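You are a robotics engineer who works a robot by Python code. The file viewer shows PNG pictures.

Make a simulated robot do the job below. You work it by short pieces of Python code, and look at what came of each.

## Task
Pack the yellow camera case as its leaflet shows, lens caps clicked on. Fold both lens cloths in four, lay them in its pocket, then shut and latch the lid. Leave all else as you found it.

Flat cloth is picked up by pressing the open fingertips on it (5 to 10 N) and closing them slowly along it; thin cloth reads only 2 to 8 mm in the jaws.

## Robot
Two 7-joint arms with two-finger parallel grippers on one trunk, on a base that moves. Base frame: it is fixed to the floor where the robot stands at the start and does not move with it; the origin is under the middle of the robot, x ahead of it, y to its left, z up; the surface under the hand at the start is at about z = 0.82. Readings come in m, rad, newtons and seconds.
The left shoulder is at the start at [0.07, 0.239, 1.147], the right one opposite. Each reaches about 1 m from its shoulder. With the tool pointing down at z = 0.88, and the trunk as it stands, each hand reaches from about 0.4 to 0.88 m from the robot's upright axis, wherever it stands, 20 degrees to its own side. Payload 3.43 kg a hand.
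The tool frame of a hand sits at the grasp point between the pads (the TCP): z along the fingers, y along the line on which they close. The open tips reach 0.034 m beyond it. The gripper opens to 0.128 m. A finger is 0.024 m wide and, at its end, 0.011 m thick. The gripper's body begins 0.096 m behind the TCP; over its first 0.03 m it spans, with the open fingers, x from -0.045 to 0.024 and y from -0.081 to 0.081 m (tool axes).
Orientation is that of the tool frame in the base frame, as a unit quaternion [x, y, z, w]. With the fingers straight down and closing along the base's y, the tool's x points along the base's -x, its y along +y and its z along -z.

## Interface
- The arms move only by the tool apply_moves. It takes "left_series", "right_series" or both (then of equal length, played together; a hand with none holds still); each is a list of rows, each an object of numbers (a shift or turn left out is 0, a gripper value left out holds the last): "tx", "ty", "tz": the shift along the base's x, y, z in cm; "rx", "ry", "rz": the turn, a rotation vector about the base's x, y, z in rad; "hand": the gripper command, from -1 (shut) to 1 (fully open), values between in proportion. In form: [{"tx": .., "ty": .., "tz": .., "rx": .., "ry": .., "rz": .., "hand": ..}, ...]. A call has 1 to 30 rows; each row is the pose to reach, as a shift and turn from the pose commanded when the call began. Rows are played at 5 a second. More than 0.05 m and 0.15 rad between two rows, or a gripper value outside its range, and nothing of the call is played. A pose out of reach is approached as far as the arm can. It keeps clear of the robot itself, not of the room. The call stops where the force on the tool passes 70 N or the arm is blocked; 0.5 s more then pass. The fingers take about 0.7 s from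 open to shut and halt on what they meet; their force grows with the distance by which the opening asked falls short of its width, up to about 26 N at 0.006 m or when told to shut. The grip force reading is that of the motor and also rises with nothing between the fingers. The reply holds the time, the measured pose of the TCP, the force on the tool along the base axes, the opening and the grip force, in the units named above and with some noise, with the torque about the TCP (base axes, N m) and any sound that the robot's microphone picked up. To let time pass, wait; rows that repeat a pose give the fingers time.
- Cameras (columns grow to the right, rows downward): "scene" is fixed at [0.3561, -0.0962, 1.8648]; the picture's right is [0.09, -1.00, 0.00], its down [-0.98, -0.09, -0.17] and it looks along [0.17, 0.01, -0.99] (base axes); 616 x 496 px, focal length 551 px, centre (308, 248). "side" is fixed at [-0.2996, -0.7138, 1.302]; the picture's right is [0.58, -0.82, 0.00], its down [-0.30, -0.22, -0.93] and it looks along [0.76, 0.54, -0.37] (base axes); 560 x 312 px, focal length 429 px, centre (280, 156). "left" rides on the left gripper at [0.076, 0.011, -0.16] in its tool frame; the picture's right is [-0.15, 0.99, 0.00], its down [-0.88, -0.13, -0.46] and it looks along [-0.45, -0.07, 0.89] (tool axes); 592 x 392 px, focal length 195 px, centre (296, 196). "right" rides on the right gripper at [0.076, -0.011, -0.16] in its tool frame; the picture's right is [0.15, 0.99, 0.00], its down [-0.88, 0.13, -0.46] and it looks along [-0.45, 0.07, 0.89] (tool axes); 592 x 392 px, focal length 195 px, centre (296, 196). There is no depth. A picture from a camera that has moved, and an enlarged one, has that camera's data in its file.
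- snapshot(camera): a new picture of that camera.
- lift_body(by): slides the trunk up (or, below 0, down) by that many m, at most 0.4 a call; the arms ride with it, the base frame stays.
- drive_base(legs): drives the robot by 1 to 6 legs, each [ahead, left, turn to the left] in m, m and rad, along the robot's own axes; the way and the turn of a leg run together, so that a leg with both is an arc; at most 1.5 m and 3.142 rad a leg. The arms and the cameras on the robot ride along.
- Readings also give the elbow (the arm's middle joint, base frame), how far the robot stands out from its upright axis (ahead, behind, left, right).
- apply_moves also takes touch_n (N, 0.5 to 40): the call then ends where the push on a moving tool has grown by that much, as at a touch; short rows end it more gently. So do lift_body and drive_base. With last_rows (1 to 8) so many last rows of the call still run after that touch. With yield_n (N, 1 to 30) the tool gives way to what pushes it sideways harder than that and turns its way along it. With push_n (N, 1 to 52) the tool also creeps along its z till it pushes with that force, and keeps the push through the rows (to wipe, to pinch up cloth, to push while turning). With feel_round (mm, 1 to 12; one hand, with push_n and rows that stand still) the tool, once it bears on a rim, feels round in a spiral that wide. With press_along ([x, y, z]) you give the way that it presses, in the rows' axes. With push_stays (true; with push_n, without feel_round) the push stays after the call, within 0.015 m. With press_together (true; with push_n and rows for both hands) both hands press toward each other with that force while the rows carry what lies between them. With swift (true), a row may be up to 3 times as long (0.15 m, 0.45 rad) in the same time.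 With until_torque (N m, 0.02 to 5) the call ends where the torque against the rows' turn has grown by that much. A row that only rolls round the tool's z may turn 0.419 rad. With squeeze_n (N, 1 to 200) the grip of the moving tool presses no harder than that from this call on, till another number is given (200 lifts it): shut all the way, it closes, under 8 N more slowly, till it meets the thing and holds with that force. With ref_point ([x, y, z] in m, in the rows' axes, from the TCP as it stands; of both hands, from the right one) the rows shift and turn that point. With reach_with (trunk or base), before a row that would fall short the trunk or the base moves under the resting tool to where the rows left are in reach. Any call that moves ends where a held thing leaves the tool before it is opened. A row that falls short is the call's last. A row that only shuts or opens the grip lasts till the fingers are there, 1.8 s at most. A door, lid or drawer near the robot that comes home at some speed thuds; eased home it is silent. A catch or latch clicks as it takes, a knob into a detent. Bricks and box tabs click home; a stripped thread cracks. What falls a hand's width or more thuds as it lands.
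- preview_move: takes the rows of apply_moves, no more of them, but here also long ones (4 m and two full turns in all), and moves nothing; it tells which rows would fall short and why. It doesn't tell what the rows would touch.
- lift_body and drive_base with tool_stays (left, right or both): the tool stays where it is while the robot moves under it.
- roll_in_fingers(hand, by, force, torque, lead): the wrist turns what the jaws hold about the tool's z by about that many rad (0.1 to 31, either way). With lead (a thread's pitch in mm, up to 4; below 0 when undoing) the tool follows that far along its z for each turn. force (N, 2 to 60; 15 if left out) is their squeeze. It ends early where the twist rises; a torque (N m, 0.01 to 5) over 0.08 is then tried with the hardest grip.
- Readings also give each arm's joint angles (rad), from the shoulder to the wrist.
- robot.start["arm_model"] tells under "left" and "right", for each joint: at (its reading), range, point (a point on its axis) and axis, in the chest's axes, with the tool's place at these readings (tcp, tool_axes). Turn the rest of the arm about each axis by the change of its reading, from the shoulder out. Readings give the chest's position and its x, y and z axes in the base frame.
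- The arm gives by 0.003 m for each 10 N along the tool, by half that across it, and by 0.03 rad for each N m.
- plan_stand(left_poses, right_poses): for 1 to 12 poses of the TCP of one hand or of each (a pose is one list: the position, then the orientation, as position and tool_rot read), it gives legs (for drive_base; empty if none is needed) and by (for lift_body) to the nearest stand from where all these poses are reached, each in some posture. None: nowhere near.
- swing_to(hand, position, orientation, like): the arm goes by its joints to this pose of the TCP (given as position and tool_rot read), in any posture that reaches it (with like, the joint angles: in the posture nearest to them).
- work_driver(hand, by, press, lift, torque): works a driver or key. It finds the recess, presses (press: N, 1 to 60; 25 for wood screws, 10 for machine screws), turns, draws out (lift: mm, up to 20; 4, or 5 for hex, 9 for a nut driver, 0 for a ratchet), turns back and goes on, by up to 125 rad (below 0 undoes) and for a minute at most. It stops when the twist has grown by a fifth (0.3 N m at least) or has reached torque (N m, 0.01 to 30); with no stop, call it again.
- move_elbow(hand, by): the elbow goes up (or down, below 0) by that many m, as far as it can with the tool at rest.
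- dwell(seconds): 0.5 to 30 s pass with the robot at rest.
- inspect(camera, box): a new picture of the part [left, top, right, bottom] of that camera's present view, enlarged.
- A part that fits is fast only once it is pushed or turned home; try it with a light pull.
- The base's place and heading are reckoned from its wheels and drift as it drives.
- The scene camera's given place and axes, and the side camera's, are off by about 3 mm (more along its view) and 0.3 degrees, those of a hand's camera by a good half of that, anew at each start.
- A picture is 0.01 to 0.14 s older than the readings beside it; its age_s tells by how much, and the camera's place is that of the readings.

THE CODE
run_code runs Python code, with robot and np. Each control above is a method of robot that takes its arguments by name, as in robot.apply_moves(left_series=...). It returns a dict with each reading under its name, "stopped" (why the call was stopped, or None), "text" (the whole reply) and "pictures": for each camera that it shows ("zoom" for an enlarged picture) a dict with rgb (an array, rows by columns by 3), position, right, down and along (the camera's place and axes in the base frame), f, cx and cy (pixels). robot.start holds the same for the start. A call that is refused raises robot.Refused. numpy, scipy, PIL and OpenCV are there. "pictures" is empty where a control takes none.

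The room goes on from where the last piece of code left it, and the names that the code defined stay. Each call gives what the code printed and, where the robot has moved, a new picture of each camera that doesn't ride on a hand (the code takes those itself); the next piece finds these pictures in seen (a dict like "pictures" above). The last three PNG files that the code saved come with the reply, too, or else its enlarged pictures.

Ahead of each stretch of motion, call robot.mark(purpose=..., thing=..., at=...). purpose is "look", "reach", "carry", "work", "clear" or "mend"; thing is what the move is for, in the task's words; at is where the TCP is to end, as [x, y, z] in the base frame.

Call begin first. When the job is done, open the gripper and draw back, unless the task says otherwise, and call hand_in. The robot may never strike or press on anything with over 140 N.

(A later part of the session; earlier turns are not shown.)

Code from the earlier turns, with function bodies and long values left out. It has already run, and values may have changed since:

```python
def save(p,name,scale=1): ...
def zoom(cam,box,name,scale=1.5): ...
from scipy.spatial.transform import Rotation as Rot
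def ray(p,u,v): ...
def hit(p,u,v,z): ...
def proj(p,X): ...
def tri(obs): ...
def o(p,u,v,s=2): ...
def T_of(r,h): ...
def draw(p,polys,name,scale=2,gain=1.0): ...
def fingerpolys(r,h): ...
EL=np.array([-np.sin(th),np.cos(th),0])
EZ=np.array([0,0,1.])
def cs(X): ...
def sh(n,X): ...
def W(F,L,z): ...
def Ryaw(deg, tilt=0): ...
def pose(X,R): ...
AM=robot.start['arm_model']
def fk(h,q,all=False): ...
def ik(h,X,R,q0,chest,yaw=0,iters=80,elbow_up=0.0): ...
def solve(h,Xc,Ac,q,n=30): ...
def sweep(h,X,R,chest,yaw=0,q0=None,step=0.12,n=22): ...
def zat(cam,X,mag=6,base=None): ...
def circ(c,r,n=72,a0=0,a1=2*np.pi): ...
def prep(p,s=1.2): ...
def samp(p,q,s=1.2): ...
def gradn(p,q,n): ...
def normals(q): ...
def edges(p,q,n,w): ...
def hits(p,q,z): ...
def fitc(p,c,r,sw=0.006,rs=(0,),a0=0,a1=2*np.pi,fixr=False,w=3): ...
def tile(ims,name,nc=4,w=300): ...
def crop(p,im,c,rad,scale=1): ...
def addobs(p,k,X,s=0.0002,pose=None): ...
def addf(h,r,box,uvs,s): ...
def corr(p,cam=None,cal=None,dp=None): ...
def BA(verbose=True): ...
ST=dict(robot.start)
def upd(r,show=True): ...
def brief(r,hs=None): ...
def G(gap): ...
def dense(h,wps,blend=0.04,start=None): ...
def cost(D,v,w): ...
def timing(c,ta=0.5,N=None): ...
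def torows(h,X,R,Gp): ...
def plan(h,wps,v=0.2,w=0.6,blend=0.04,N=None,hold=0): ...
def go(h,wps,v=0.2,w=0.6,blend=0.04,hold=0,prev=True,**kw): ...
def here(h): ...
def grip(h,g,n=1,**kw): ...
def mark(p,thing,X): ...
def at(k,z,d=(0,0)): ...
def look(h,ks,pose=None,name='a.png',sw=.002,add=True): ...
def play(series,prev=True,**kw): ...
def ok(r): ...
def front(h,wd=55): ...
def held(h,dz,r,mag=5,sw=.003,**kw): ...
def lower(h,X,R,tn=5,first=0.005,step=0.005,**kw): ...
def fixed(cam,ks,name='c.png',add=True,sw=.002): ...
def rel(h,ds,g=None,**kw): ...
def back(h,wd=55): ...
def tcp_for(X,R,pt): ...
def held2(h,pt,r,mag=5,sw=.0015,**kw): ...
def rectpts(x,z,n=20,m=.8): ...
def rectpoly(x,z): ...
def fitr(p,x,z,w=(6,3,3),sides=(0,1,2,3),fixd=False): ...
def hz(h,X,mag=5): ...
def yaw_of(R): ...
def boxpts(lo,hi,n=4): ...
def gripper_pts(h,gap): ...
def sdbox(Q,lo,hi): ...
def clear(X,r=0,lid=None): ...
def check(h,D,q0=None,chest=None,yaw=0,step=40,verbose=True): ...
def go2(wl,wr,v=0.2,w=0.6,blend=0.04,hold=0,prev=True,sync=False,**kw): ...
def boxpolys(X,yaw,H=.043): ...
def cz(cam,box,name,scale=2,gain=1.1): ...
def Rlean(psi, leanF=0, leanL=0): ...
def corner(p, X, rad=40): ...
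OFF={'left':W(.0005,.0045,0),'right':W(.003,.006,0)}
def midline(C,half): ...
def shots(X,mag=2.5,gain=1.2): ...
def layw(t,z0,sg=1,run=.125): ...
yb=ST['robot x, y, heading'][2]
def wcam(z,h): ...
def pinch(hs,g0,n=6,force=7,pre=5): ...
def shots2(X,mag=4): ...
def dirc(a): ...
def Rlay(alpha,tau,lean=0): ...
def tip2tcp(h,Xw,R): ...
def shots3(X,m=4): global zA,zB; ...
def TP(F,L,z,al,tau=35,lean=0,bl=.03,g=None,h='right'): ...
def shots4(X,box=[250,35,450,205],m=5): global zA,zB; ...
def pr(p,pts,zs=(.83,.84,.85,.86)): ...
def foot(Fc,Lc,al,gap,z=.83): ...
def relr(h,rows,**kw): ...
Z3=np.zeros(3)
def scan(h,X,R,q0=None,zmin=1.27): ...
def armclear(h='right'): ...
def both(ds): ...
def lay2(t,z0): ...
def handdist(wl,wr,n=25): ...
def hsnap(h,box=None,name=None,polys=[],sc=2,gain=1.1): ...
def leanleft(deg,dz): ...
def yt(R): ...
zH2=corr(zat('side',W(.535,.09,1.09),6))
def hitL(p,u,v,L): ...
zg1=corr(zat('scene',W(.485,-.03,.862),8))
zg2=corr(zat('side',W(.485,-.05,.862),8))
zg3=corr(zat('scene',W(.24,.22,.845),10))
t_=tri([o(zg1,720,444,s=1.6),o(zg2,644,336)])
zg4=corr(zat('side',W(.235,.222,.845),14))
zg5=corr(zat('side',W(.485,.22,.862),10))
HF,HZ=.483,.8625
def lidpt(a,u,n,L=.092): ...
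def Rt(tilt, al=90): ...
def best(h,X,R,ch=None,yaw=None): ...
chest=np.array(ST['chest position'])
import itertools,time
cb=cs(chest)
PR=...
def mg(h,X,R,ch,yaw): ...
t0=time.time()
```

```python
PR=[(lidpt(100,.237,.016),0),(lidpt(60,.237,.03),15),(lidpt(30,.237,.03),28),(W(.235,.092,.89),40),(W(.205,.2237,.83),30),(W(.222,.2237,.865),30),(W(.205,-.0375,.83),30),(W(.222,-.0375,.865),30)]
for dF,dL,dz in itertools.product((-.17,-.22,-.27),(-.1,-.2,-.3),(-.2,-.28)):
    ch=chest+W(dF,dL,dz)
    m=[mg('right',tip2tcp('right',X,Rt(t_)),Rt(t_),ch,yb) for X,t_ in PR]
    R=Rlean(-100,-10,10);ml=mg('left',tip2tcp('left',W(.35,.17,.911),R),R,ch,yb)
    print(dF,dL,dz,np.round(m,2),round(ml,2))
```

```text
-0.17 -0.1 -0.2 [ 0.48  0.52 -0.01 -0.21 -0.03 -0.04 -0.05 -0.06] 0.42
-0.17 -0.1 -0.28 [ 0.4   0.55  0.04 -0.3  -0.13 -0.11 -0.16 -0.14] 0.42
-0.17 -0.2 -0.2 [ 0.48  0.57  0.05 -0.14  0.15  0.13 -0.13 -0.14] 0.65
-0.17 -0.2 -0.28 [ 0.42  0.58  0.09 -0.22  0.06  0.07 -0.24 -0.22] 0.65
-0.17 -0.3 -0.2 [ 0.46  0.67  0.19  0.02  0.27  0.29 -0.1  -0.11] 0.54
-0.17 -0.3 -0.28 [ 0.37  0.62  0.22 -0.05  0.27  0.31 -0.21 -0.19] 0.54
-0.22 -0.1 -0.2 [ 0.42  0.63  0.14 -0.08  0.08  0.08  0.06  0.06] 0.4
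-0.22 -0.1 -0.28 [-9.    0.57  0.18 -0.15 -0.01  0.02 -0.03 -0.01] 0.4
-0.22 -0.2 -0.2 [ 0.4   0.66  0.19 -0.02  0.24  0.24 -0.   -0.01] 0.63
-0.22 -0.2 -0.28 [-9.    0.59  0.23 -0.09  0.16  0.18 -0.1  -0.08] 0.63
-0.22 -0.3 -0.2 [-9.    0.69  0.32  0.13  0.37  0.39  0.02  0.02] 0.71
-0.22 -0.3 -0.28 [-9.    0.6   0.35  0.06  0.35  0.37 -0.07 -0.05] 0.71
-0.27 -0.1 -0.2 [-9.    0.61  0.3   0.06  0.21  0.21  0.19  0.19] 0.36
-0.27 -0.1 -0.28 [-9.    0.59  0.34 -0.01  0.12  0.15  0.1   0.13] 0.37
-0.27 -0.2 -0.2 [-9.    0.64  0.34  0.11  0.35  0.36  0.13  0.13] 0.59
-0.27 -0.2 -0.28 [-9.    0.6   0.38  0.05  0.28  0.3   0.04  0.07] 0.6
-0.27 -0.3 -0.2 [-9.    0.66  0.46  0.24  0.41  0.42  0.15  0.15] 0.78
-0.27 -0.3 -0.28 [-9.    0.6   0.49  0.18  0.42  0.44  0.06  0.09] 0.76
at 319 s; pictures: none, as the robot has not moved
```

```python
rgR=np.array(AM['right']['range'])
def post(h,X,R,ch,yaw,flip=False):
    out=sweep(h,X,R,ch,yaw,[.6,.9,-1.2,1.9,-2.,1.,-.3],step=.15,n=22);res=[];rg=np.array(AM[h]['range'])
    for _,_,q,pp in out:
        q=q.copy()
        if (q[5]<0)!=flip: q[4]+=np.pi;q[5]*=-1;q[6]+=np.pi
        q=(q+np.pi)%(2*np.pi)-np.pi
        m=np.minimum(q-rg[:,0],rg[:,1]-q);res.append((m.min(),int(m.argmin())+1,q,pp))
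    return max(res,key=lambda a:a[0]) if res else None
for dF,dL,dz in((-.2,-.2,-.1),(-.24,-.25,-.14),(-.2,-.1,0),(0,0,0)):
    ch=chest+W(dF,dL,dz);print(dF,dL,dz)
    for X,t_ in PR[:1]+PR[3:5]+PR[6:7]:
        for fl in(False,True):
            p=post('right',tip2tcp('right',X,Rt(t_)),Rt(t_),ch,yb,fl)
            print('   ',t_,fl,None if p is None else (round(p[0],2),p[1],np.round(p[2],2),np.round(cs(p[3][3]),2)))
```

```text
-0.2 -0.2 -0.1
    0 False (np.float64(0.58), 6, array([ 1.77,  0.23, -1.98,  0.88, -1.18,  1.43, -0.97]), array([ 0.25, -0.07,  1.4 ]))
    0 True (np.float64(0.58), 6, array([ 1.77,  0.23, -1.98,  0.88,  1.96, -1.43,  2.17]), array([ 0.25, -0.07,  1.4 ]))
    40 False (np.float64(0.05), 5, array([-0.2 , -0.29, -0.17,  2.41,  2.81,  1.52, -1.65]), array([-0.22,  0.11,  0.92]))
    40 True (np.float64(0.1), 4, array([-0.2 , -0.29, -0.17,  2.41, -0.33, -1.52,  1.49]), array([-0.22,  0.11,  0.92]))
    30 False (np.float64(0.31), 5, array([ 1.37,  0.1 , -2.24,  2.15, -2.55,  1.51,  0.81]), array([ 0.25, -0.01,  1.22]))
    30 True (np.float64(0.37), 4, array([ 1.23,  0.19, -2.09,  2.15,  0.53, -1.61, -2.5 ]), array([ 0.23, -0.05,  1.17]))
    30 False (np.float64(-0.05), 5, array([ 0.39,  0.98, -1.13,  2.37, -2.91,  1.42, -0.26]), array([-0.05, -0.35,  1.09]))
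    30 True (np.float64(0.14), 4, array([-0.21,  0.1 ,  0.02,  2.37,  0.08, -1.64,  1.65]), array([-0.22, -0.06,  0.9 ]))
-0.24 -0.25 -0.14
    0 False None
    0 True None
    40 False (np.float64(0.17), 4, array([ 1.46,  0.39, -2.14,  2.34, -2.67,  1.62,  0.63]), array([ 0.2 , -0.18,  1.23]))
    40 True (np.float64(0.17), 4, array([ 0.11,  0.02, -0.54,  2.34, -0.3 , -1.82,  1.99]), array([-0.13, -0.05,  0.86]))
    30 False (np.float64(0.45), 2, array([ 1.43,  0.05, -2.12,  2.04, -2.41,  1.47,  0.69]), array([ 0.21, -0.04,  1.21]))
    30 True (np.float64(0.47), 6, array([ 1.36,  0.09, -2.04,  2.04,  0.7 , -1.54, -2.53]), array([ 0.21, -0.06,  1.18]))
    30 False (np.float64(0.11), 5, array([ 1.23,  0.84, -1.98,  2.36, -2.75,  1.4 ,  0.24]), array([ 0.08, -0.35,  1.17]))
    30 True (np.float64(0.15), 4, array([-0.01,  0.21, -0.23,  2.36,  0.05, -1.8 ,  1.92]), array([-0.18, -0.14,  0.87]))
-0.2 -0.1 0
    0 False (np.float64(0.66), 3, array([ 1.61,  0.4 , -1.91,  0.92, -1.34,  1.34, -1.05]), array([ 0.24, -0.04,  1.43]))
    0 True (np.float64(0.66), 3, array([ 1.61,  0.4 , -1.91,  0.92,  1.8 , -1.34,  2.09]), array([ 0.24, -0.04,  1.43]))
    40 False (np.float64(-0.19), 5, array([ 0.29,  0.86, -1.15,  2.23,  3.06,  1.32, -0.22]), array([-0.06, -0.21,  1.14]))
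    40 True (np.float64(0.28), 4, array([-0.29, -0.09,  0.06,  2.23, -0.01, -1.24,  1.49]), array([-0.26,  0.12,  1.01]))
    30 False (np.float64(0.06), 5, array([-0.31, -0.34, -0.1 ,  2.06,  2.81,  1.23, -1.61]), array([-0.26,  0.23,  1.03]))
    30 True (np.float64(0.46), 4, array([-0.16,  0.12, -0.52,  2.06, -0.25, -1.41,  2.12]), array([-0.21,  0.05,  1.  ]))
    30 False (np.float64(0.02), 5, array([-0.33,  0.44,  0.01,  2.07, -2.84,  1.19, -1.33]), array([-0.26, -0.1 ,  1.05]))
    30 True (np.float64(0.44), 4, array([-0.28,  0.11,  0.28,  2.07,  0.27, -1.31,  1.41]), array([-0.26,  0.03,  1.01]))
0 0 0
    0 False (np.float64(0.66), 6, array([ 1.64,  0.96, -1.84,  1.83, -1.59,  1.35, -0.68]), array([ 0.31, -0.14,  1.44]))
    0 True (np.float64(0.55), 7, array([ 1.56,  0.97, -1.73,  1.83,  1.52, -1.41,  2.46]), array([ 0.31, -0.14,  1.42]))
    40 False (np.float64(0.1), 4, array([-0.82,  0.89, -0.36,  2.42,  2.73,  0.94, -0.38]), array([-0.14, -0.14,  1.22]))
    40 True (np.float64(0.1), 4, array([-0.89,  0.18,  0.21,  2.42,  0.25, -0.85,  1.6 ]), array([-0.27,  0.1 ,  1.13]))
    30 False (np.float64(0.15), 5, array([-0.24,  0.78, -1.12,  2.34,  2.72,  1.4 , -0.24]), array([-0.02, -0.09,  1.11]))
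    30 True (np.float64(0.17), 4, array([-0.83, -0.23,  0.04,  2.34, -0.03, -0.99,  1.38]), array([-0.26,  0.28,  1.12]))
    30 False (np.float64(0.35), 5, array([ 0.65,  1.41, -2.19,  2.16,  2.51,  0.89,  0.57]), array([ 0.09, -0.23,  1.34]))
    30 True (np.float64(0.36), 4, array([ 0.36,  1.43, -1.86,  2.16, -0.61, -0.86, -2.64]), array([ 0.07, -0.23,  1.34]))
at 319 s; pictures: none, as the robot has not moved
```

```python
def pose_lid(a,tilt,h='right',pu=.2435,px=.0055,pz=.0062):
    R=Rlay(180,tilt);P=lidpt(a,pu,.016)+OFF[h]
    return P-R.apply([-px,0,.034-pz]),R
for a in(100,80,60,45,30,15,0):
    s=''
    for tl_ in(-10,0,8):
        X,R=pose_lid(a,tl_);p=post('right',X,R,chest,yb);s+=' | %d: %s'%(tl_,None if p is None else (round(float(p[0]),2),p[1],np.round(p[2],1).tolist()))
    print(a,s)
for L_ in(.2237,-.0375):
  for F_,z_ in((.205,.836),(.225,.865)):
    s=''
    for tl_ in(0,5,10):
        R=Rlay(180,tl_);p=post('right',tip2tcp('right',W(F_,L_,z_),R),R,chest,yb);s+=' | %d: %s'%(tl_,None if p is None else (round(float(p[0]),2),p[1],np.round(p[2],1).tolist()))
    print(L_,F_,s)
```

```text
100  | -10: (0.59, 6, [1.7, 0.9, -1.9, 1.7, -1.4, 1.4, -2.4]) | 0: (0.65, 6, [1.6, 1.0, -1.8, 1.8, -1.6, 1.4, -2.2]) | 8: (0.55, 4, [1.4, 1.0, -1.5, 2.0, -1.8, 1.4, -2.2])
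80  | -10: (0.54, 4, [1.7, 1.0, -1.9, 2.0, -1.5, 1.4, -2.2]) | 0: (0.39, 4, [1.3, 1.1, -1.4, 2.1, -1.7, 1.6, -2.1]) | 8: (0.28, 4, [0.9, 1.1, -1.0, 2.2, -1.9, 1.7, -2.1])
60  | -10: (0.29, 4, [1.1, 1.1, -1.3, 2.2, -1.6, 1.7, -2.1]) | 0: (0.16, 4, [0.7, 1.1, -0.7, 2.4, -1.8, 1.8, -2.1]) | 8: (0.06, 4, [0.4, 1.0, -0.4, 2.5, -2.0, 1.9, -2.1])
45  | -10: (0.17, 4, [0.6, 1.1, -0.8, 2.3, -1.8, 1.8, -2.0]) | 0: (0.04, 4, [0.3, 1.0, -0.4, 2.5, -2.0, 1.9, -2.1]) | 8: (-0.05, 4, [0.1, 0.9, -0.2, 2.6, -2.2, 2.0, -2.2])
30  | -10: (0.12, 4, [0.2, 1.0, -0.5, 2.4, -2.0, 1.9, -2.1]) | 0: (-0.0, 4, [-0.0, 0.9, -0.2, 2.5, -2.2, 2.0, -2.2]) | 8: (-0.08, 4, [-0.2, 0.6, 0.0, 2.6, -2.4, 2.1, -2.5])
15  | -10: (0.15, 4, [-0.0, 0.9, -0.4, 2.4, -2.2, 1.9, -2.2]) | 0: (0.04, 4, [-0.3, 0.8, -0.1, 2.5, -2.4, 1.9, -2.4]) | 8: (-0.02, 4, [-0.4, 0.5, 0.1, 2.5, -2.6, 1.9, -2.7])
0  | -10: (0.25, 4, [-0.1, 0.9, -0.5, 2.3, -2.3, 1.7, -2.3]) | 0: (0.16, 4, [-0.4, 0.6, -0.1, 2.4, -2.6, 1.8, -2.6]) | 8: (0.11, 4, [-0.5, 0.5, 0.0, 2.4, -2.8, 1.7, -2.8])
0.2237 0.205  | 0: (0.17, 4, [0.2, 0.8, -1.2, 2.3, -2.7, 1.6, -1.8]) | 5: (0.1, 5, [0.8, 0.8, -2.0, 2.4, -2.8, 1.4, -1.3]) | 10: (-0.04, 5, [0.9, 0.7, -2.2, 2.4, -2.9, 1.4, -1.1])
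0.2237 0.225  | 0: (0.13, 4, [-0.0, 0.6, -0.7, 2.4, -2.7, 1.9, -2.1]) | 5: (0.09, 4, [0.1, 0.8, -1.1, 2.4, -2.8, 1.7, -1.9]) | 10: (0.04, 5, [0.9, 0.8, -2.1, 2.4, -2.8, 1.5, -1.2])
-0.0375 0.205  | 0: (0.36, 4, [-0.7, 1.0, -0.0, 2.2, -2.4, 1.3, -2.6]) | 5: (0.33, 4, [-0.7, 0.9, 0.1, 2.2, -2.5, 1.2, -2.7]) | 10: (0.31, 4, [-0.8, 0.9, 0.1, 2.2, -2.5, 1.1, -2.6])
-0.0375 0.225  | 0: (0.32, 4, [-0.6, 1.0, 0.1, 2.2, -2.3, 1.4, -2.6]) | 5: (0.29, 4, [-0.7, 0.9, 0.2, 2.2, -2.4, 1.4, -2.7]) | 10: (0.27, 4, [-0.8, 0.9, 0.2, 2.2, -2.5, 1.2, -2.7])
at 319 s; pictures: none, as the robot has not moved
```

```python
def post2(h,X,R,ch,yaw,jlo=-2.35,jhi=-1.2):
    out=sweep(h,X,R,ch,yaw,[1.1,.6,-1.7,1.8,-2.,1.2,-1.8],step=.15,n=12);out=[a for a in out if jlo<a[2][2]<jhi and a[2][5]>0 and a[2][3]>.45]
    return max(out,key=lambda a:a[0]) if out else None
PS=[pose_lid(100,0),pose_lid(60,5),pose_lid(30,10),pose_lid(0,15)]
for L_ in(.2237,-.0375):
    for F_,z_ in((.205,.836),(.225,.865)):
        R=Rlay(180,15);PS.append((tip2tcp('right',W(F_,L_,z_),R),R))
for dF,dL,dz in itertools.product((-.17,-.2,-.23),(-.05,-.15,-.25),(0,)):
    ch=chest+W(dF,dL,dz);ms=[post2('right',X,R,ch,yb) for X,R in PS]
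    R=Rlean(-100,-10,15);ml=mg('left',tip2tcp('left',W(.35,.12,.911),R),R,ch,yb)
    print(dF,dL,dz,' '.join('none' if m is None else '%.2f(j%d)'%(m[0],m[1]+1) for m in ms),'left %.2f'%ml)
```

```text
-0.17 -0.05 0 0.44(j7) 0.59(j4) 0.30(j4) 0.31(j5) 0.23(j5) 0.31(j5) 0.31(j5) 0.40(j5) left 0.21
-0.17 -0.15 0 0.58(j6) 0.60(j4) 0.31(j4) 0.31(j5) 0.34(j3) 0.41(j5) 0.21(j5) 0.29(j5) left 0.45
-0.17 -0.25 0 0.63(j2) 0.67(j4) 0.39(j4) 0.40(j5) 0.45(j5) 0.49(j3) 0.19(j5) 0.27(j5) left 0.68
-0.2 -0.05 0 0.34(j7) 0.70(j4) 0.39(j4) 0.37(j5) 0.29(j5) 0.36(j5) 0.38(j5) 0.46(j5) left 0.18
-0.2 -0.15 0 0.47(j7) 0.70(j6) 0.40(j4) 0.37(j5) 0.38(j5) 0.45(j5) 0.27(j5) 0.35(j5) left 0.43
-0.2 -0.25 0 0.54(j7) 0.68(j3) 0.48(j4) 0.45(j5) 0.47(j3) 0.52(j5) 0.25(j5) 0.33(j5) left 0.66
-0.23 -0.05 0 0.20(j7) 0.73(j3) 0.48(j4) 0.43(j5) 0.35(j3) 0.42(j5) 0.44(j5) 0.51(j5) left 0.14
-0.23 -0.15 0 0.33(j7) 0.71(j6) 0.49(j4) 0.43(j5) 0.43(j5) 0.48(j3) 0.33(j5) 0.41(j5) left 0.40
-0.23 -0.25 0 0.35(j7) 0.68(j6) 0.56(j4) 0.48(j3) 0.49(j5) 0.54(j2) 0.31(j5) 0.39(j5) left 0.63
at 319 s; pictures: none, as the robot has not moved
```

```python
d=W(-.19,-.17,0);c_,s_=np.cos(yb),np.sin(yb);leg=[float(d[0]*c_+d[1]*s_),float(-d[0]*s_+d[1]*c_),0.0];print(leg)
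mark('reach','lid of the camera case',pose_lid(100.2,0)[0])
r=upd(robot.drive_base(legs=[leg]));ok(r);print(ST['robot x, y, heading'])
yb=ST['robot x, y, heading'][2];chest=np.array(ST['chest position'])
zs=corr(zat('scene',W(.37,.092,.86),2.2));draw(zs,[],'a.png',2,1.1)
zA=corr(zat('side',W(.37,.09,.86),3));draw(zA,[],'c.png',2,1.1)
zf=corr(zat('scene',W(.66,-.17,.95),2));draw(zf,[],'b.png',2,1.1)
```

```text
[-0.19489209159749935, -0.16436870940891374, 0.0]
t=320.9 stop=None | r [0.1871 0.0344 0.9629] F[ 0.   0.3 -0.3] gap 0.0851 g 0 q[ 1.12  0.79 -1.74  2.2  -2.12  1.38 -0.66] el[ 0.09 -0.28  1.28]
   > stops so far: 1
[-0.1944, 0.294, -0.145]
at 321 s; pictures: scene, side, a.png, c.png, b.png
```

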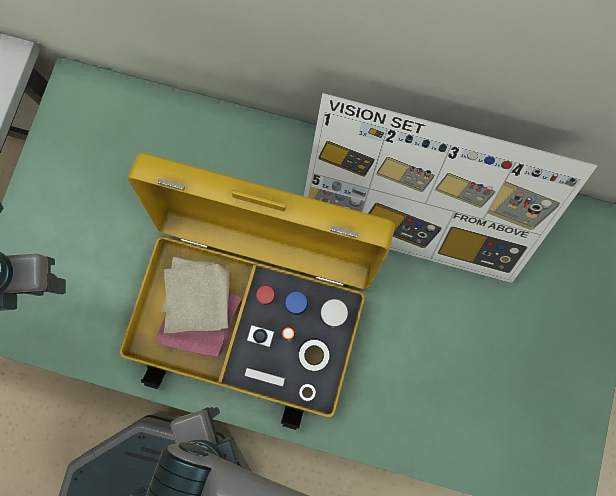

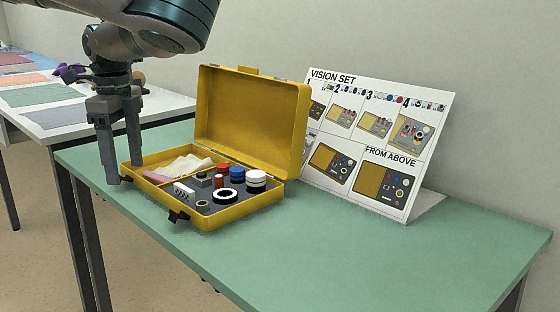

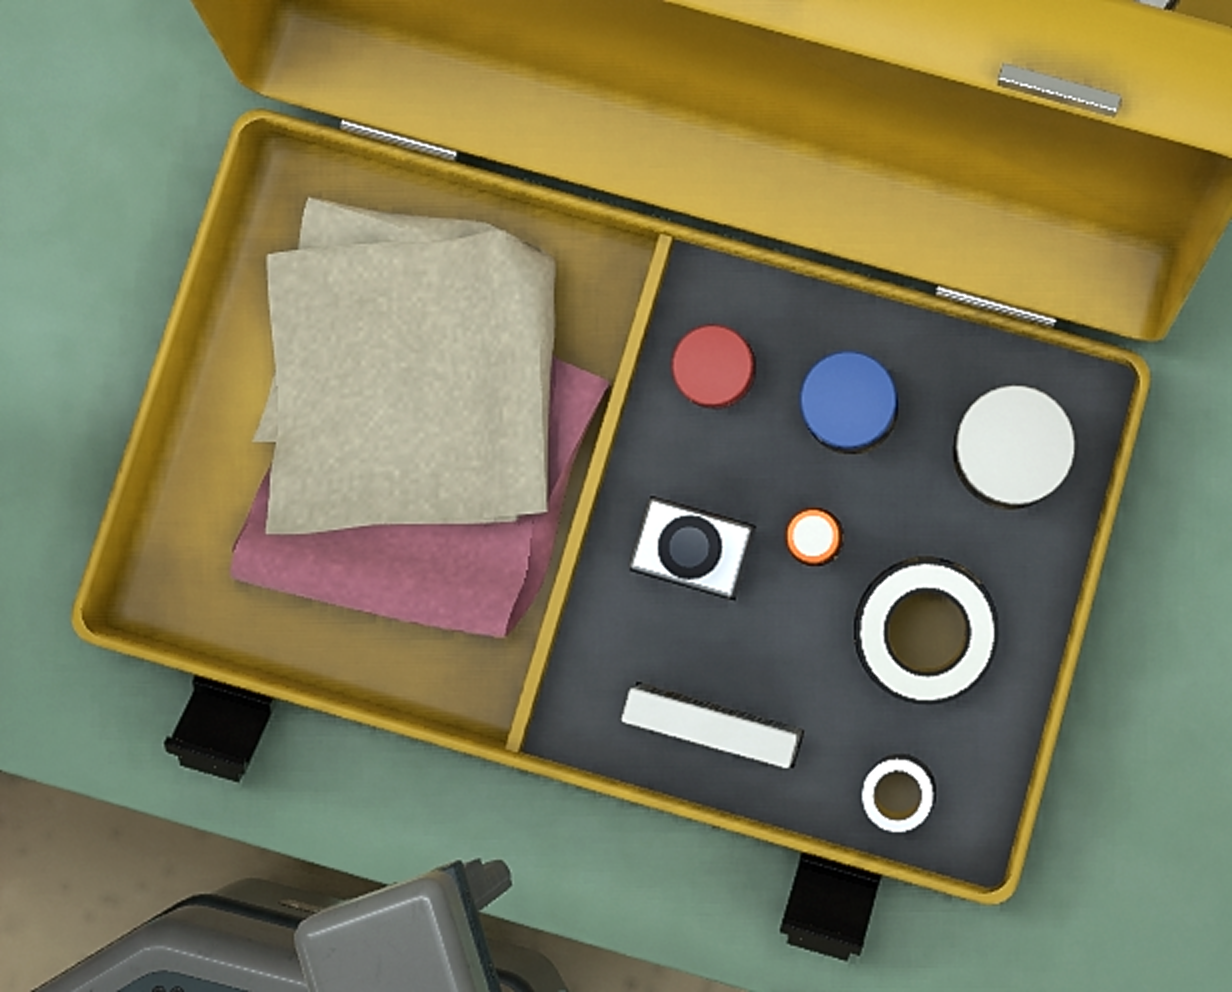

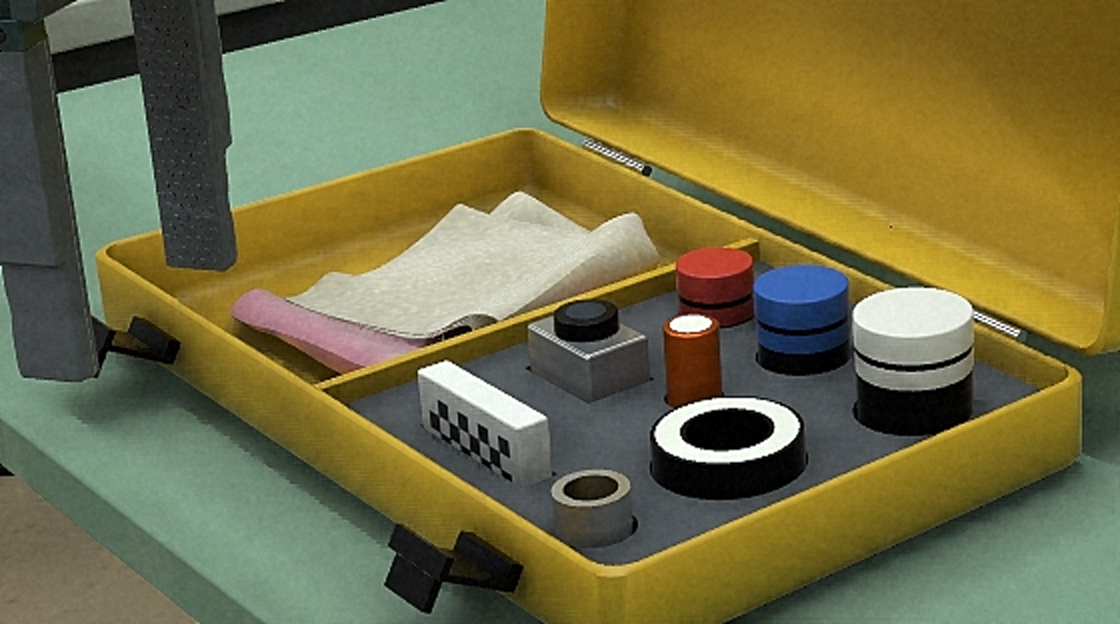

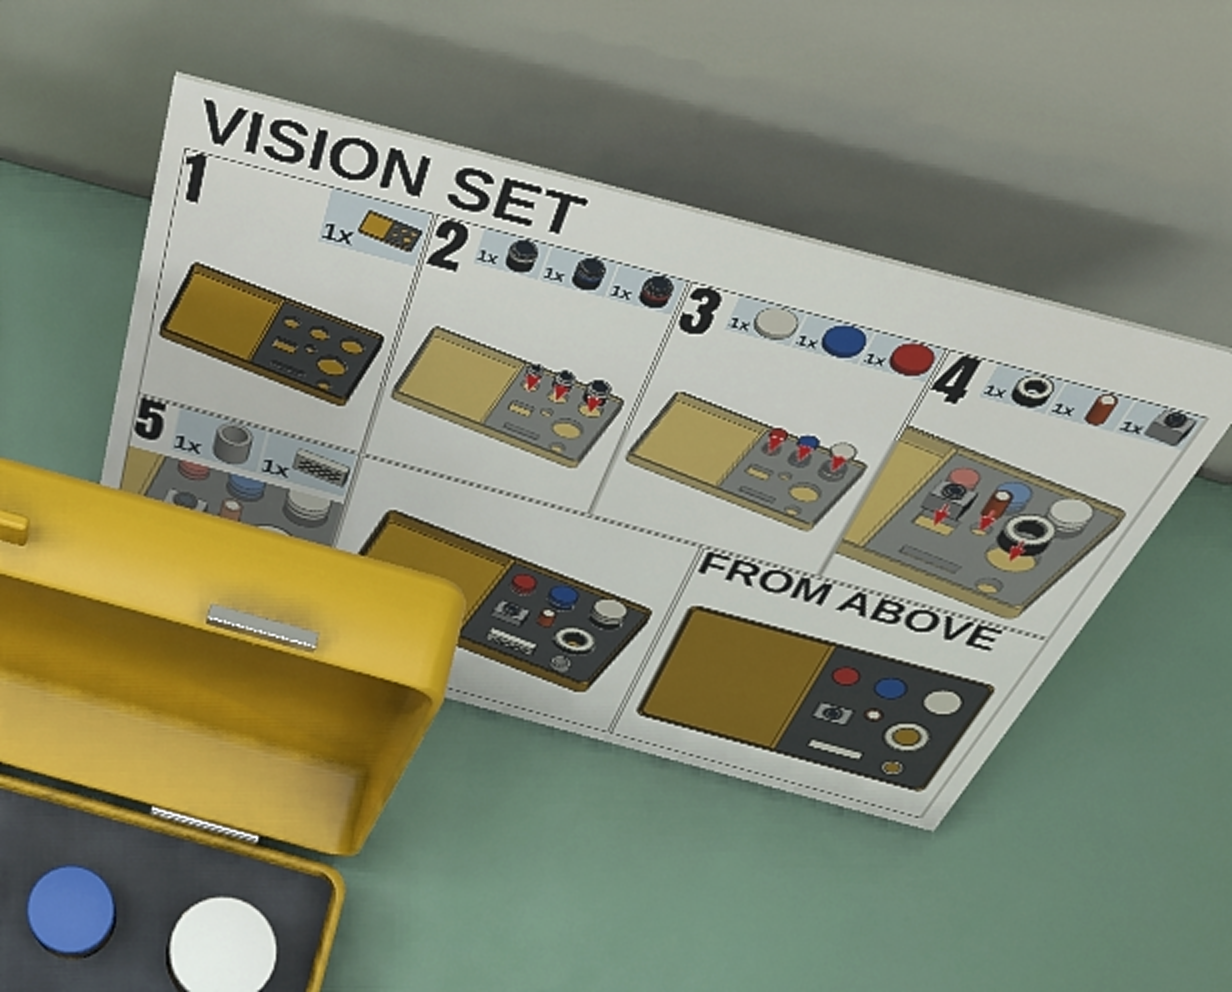

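```python
Xg,Rg=pose_lid(100.2,0)
w1=[(W(.36,.085,1.12)+OFF['right'],Rlay(160,0),G(.10),.08),(W(.48,.092,1.175)+OFF['right'],Rlay(178,0),G(.104),.03),(Xg+[0,0,.035],Rg,G(.104))]
check('right',dense('right',w1),yaw=yb)
r=go('right',w1,v=.22,w=.7);ok(r)
zB=hsnap('right',[176,90,416,250]);RIB=np.array([W(.540,.1317,1.1045),W(.5402,.0524,1.1045),W(.5376,.0523,1.0894),W(.5372,.1317,1.0894),W(.540,.1317,1.1045)])
draw(zB,[RIB],'b.png',2,1.0)
zA=corr(zat('side',W(.535,.09,1.12),5));draw(zA,[],'c.png',2,1.1)
```

```text
right {'hand-lid': (0.032, 3.0)} q end [ 1.54  0.33 -1.6   0.95 -1.57  1.52 -2.49] elbow [ 0.23 -0.12  1.41] margin [1.41 0.74 0.83 0.32 0.75 0.48 0.51]
t=324.3 stop=None | r [0.5514 0.0005 1.1615] F[0.7 0.4 0.1] gap 0.1030 g 0 q[ 1.54  0.35 -1.58  1.   -1.59  1.54 -2.46] el[ 0.23 -0.13  1.41]
   > right joints allow a turn about the tool's z of: [5.411, -0.524]
   > stops so far: 1
at 324 s; pictures: scene, side, b.png, c.png
```

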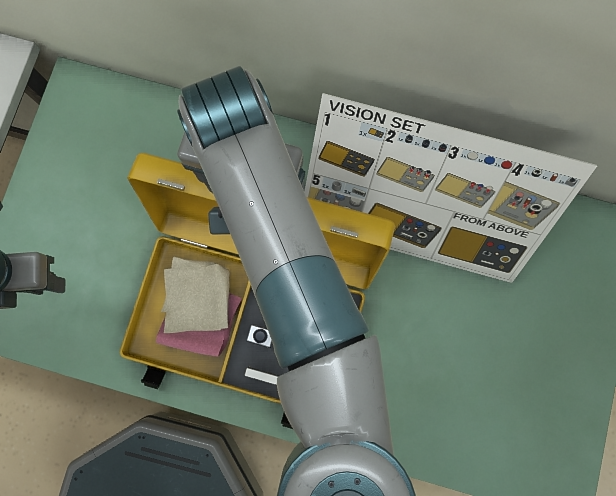

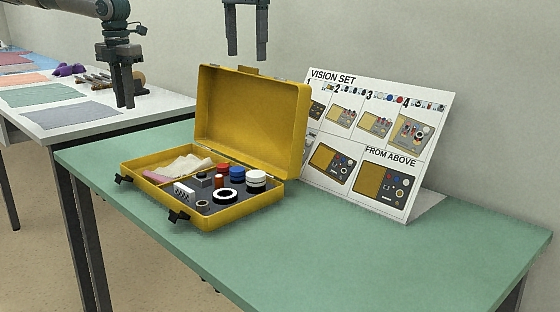

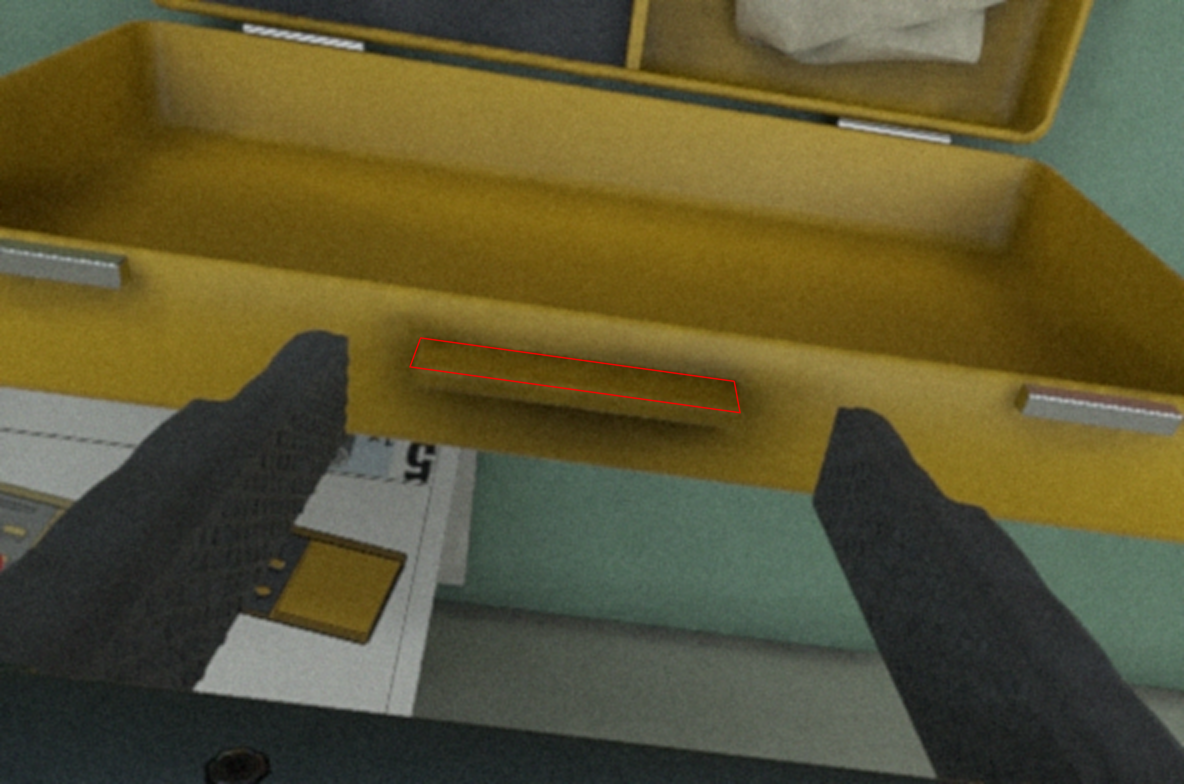

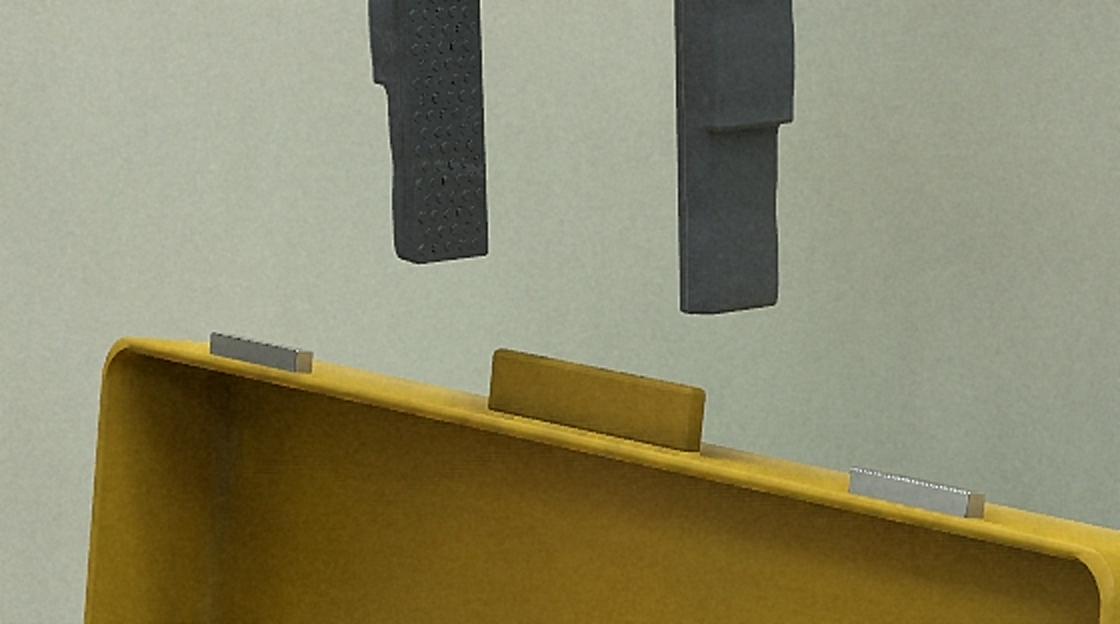

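```python
from scipy.optimize import least_squares
zk=corr(zat('scene',W(.525,.223,1.09),8))
print('left keeper by side+scene');
z1=hsnap('right',[172,128,232,168],'a.png',gain=1.3);z2=hsnap('right',[365,155,425,195],'b.png',gain=1.3)
draw(zk,[],'c.png',1.6,1.0)
print(np.round(cs(tri([o(zH2,137,195),o(zA,211,333)])[0]),3))
```

```text
left keeper by side+scene
[-0.166 -0.756  1.302]
at 324 s; pictures: a.png, b.png, c.png
```

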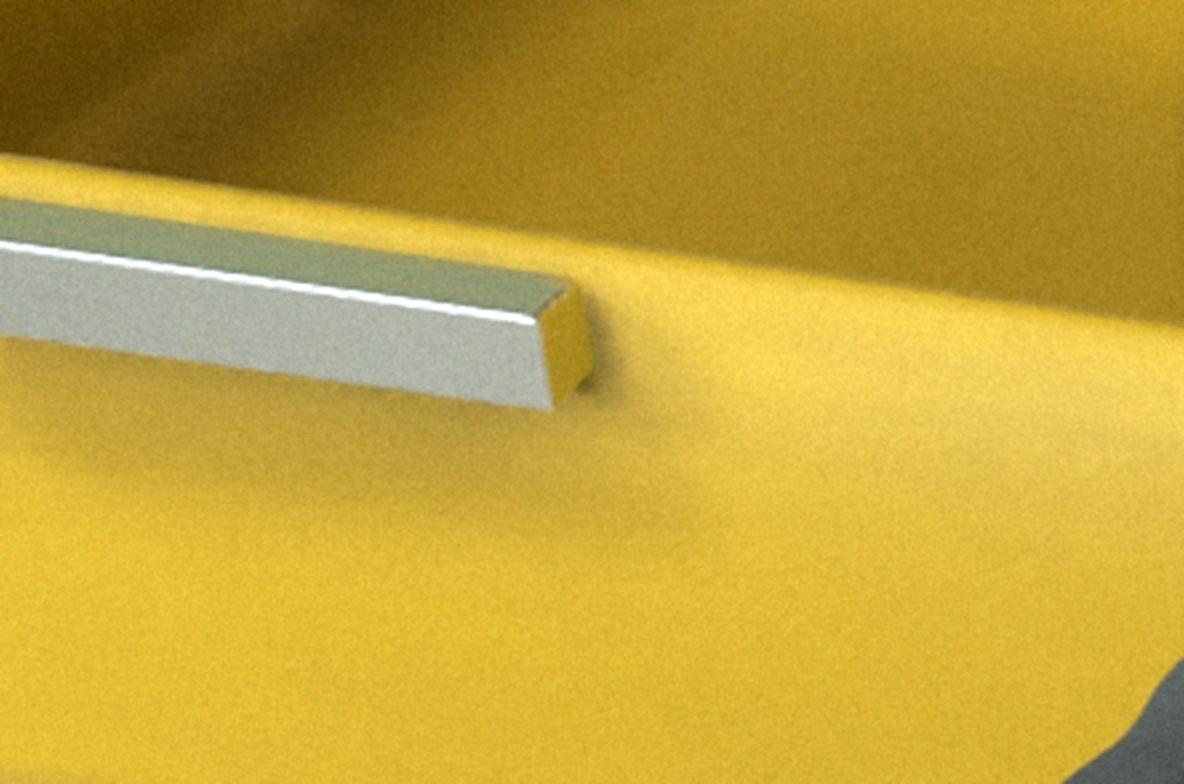

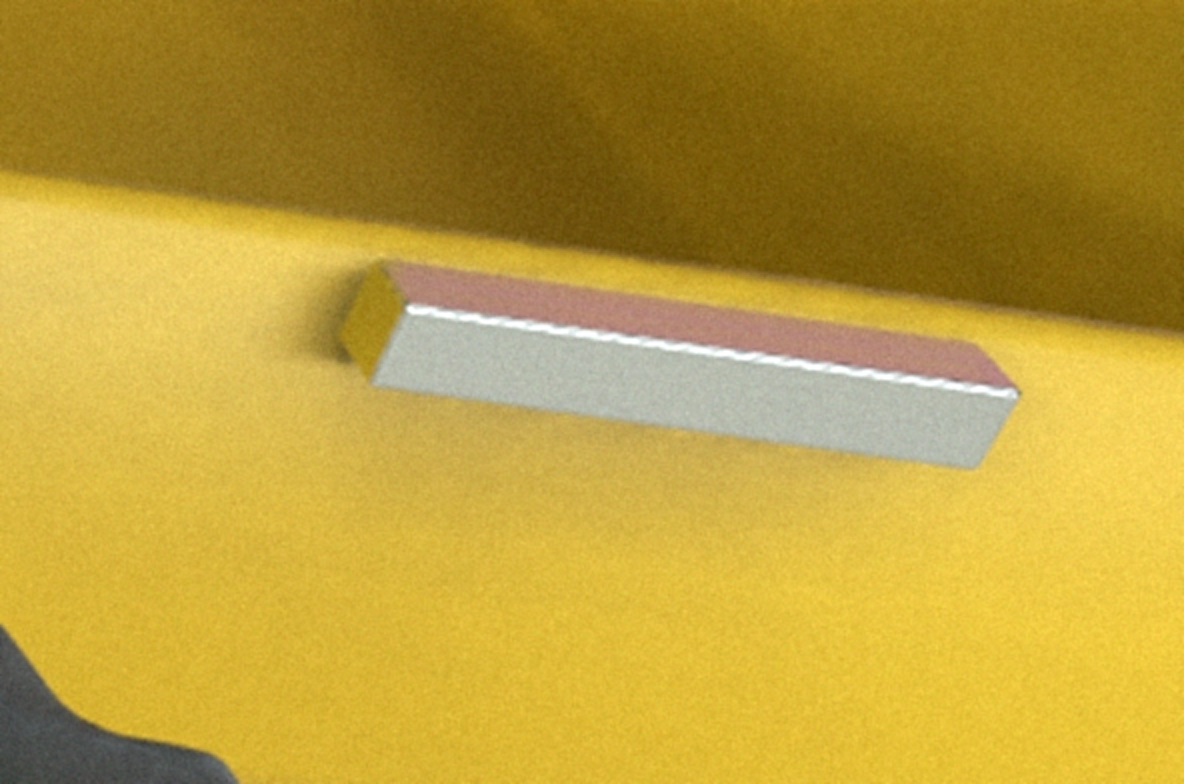

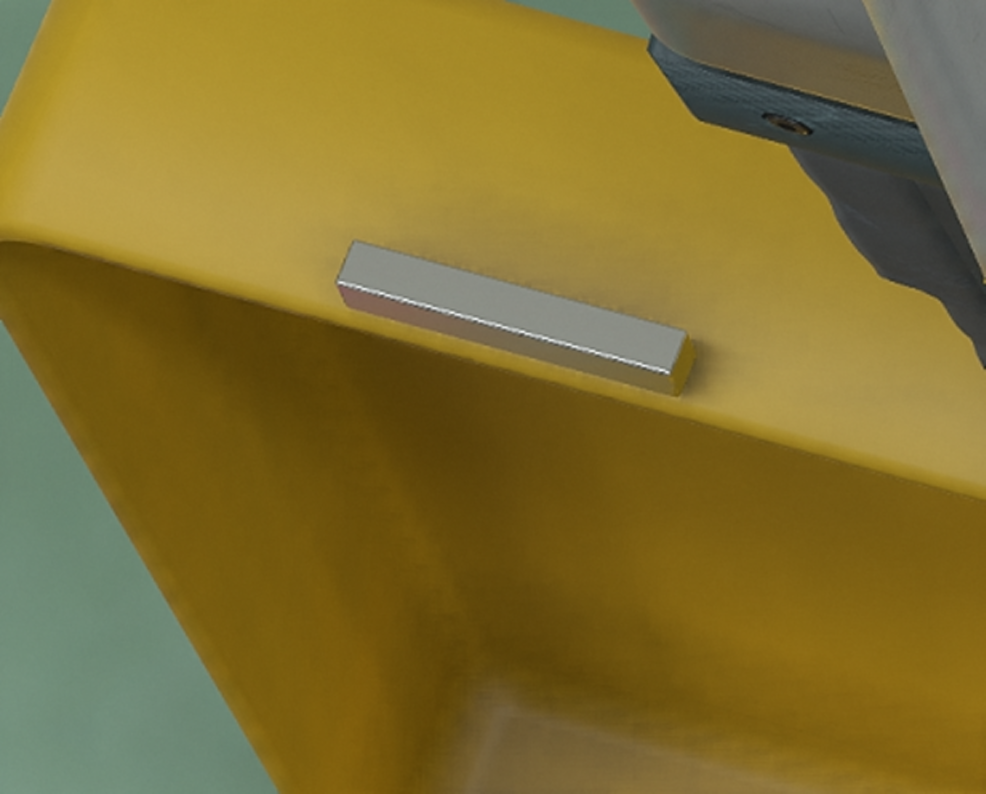

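```python
K1=tri([o(zk,337,282,s=1.6),o(zA,211,333)]);K2=tri([o(zk,670,374,s=1.6),o(zA,297,351)]);print(cs(K1[0]),K1[1],cs(K2[0]),K2[1])
obs=[(z1,537,318,W(.5272,-.0177,1.0969)),(z1,553,410,W(.5330,-.0177,1.0959)),(z2,406,308,K2[0]),(z2,1020,394,K1[0]),(zB,244,29,W(.483,-.0627,.8625)),(zB,363,46,W(.483,-.0127,.8625)),(zB,838,124,W(.483,.1975,.8625)),(zB,950,138,W(.483,.2475,.8625))]
C0=W(.53,.092,1.1)
def resid(p):
    out=[]
    for z,u,v,X in obs:
        Y=C0+Rot.from_euler('z',p[3]).apply(X-C0)+W(*p[:3]);uu,vv=proj(z,Y);d=np.linalg.norm(Y-np.array(z['position']))
        out+=[(uu-u/2)/z['f']*d*1000,(vv-v/2)/z['f']*d*1000]
    return np.array(out)
s=least_squares(resid,np.zeros(4));print(np.round(s.x,4),np.round(s.fun,1))
s2=least_squares(lambda p:resid([p[0],p[1],0,p[2]])[:8],np.zeros(3));print(np.round(s2.x,4),np.round(s2.fun,1))
```

```text
[0.5282 0.2422 1.097 ] [0.3, 0.3] [0.5281 0.2026 1.097 ] [0.1, 0.1]
[0.0004 0.0006 0.0007 0.0059] [-0.1  0.1 -0.1  0.3  0.1  0.5 -0.   0.6  0.6 -0.4  0.   0.3  0.5 -1.5 -1.1  0. ]
[0.0003 0.0006 0.0072] [ 0.3 -0.1  0.2  0.1 -0.1 -0.1 -0.4 -0.1]
at 324 s; pictures: none, as the robot has not moved
```

```python
def told(X,h='right'): return np.array(X)+OFF[h]+W(.0004,.0006,.0007)+.004*np.cross(EZ,np.array(X)-C0)
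def pose_lid(a,tilt,pu=.2435,px=.006,pz=.0062):
    R=Rlay(180.2,tilt);return told(lidpt(a,pu,.016))-R.apply([-px,0,.034-pz]),R
def tl_of(a): return float(np.interp(a,[0,30,60,100.2],[15,11,5,-6]))
Xg,Rg=pose_lid(100.2,-6)
mark('reach','lid of the camera case',Xg)
r=go('right',[(Xg+[0,0,.012],Rg,G(.098),.008),(Xg,Rg,G(.094))],v=.06,w=.3);ok(r)
z1=hsnap('right',[206,120,386,240],'a.png')
r=relr('right',[(Z3,Z3,-1.)],squeeze_n=12);ok(r)
zB=hsnap('right',[206,120,386,240],'b.png')
zA=corr(zat('side',W(.535,.09,1.105),7));draw(zA,[],'c.png',2,1.2)
```

```text
t=326.6 stop=None | r [ 0.5506 -0.0028  1.1284] F[0.3 0.5 1.1] gap 0.0950 g 0 q[ 1.5   0.28 -1.58  0.82 -1.55  1.58 -2.57] el[ 0.24 -0.1   1.39]
   > right joints allow a turn about the tool's z of: [5.585, -0.349]
   > stops so far: 1
t=327.7 stop=None | r [ 0.5511 -0.0018  1.1283] F[2.7 3.  1. ] gap 0.0798 g 10 q[ 1.5   0.28 -1.58  0.81 -1.55  1.58 -2.57] el[ 0.24 -0.1   1.39]
   > left_mean force: [0.05, 0.26, 0.28]
   > right_mean force: [1.01, 1.66, 0.79]
   > right joints allow a turn about the tool's z of: [5.585, -0.349]
   > stops so far: 1
at 328 s; pictures: scene, side, a.png, b.png, c.png
```

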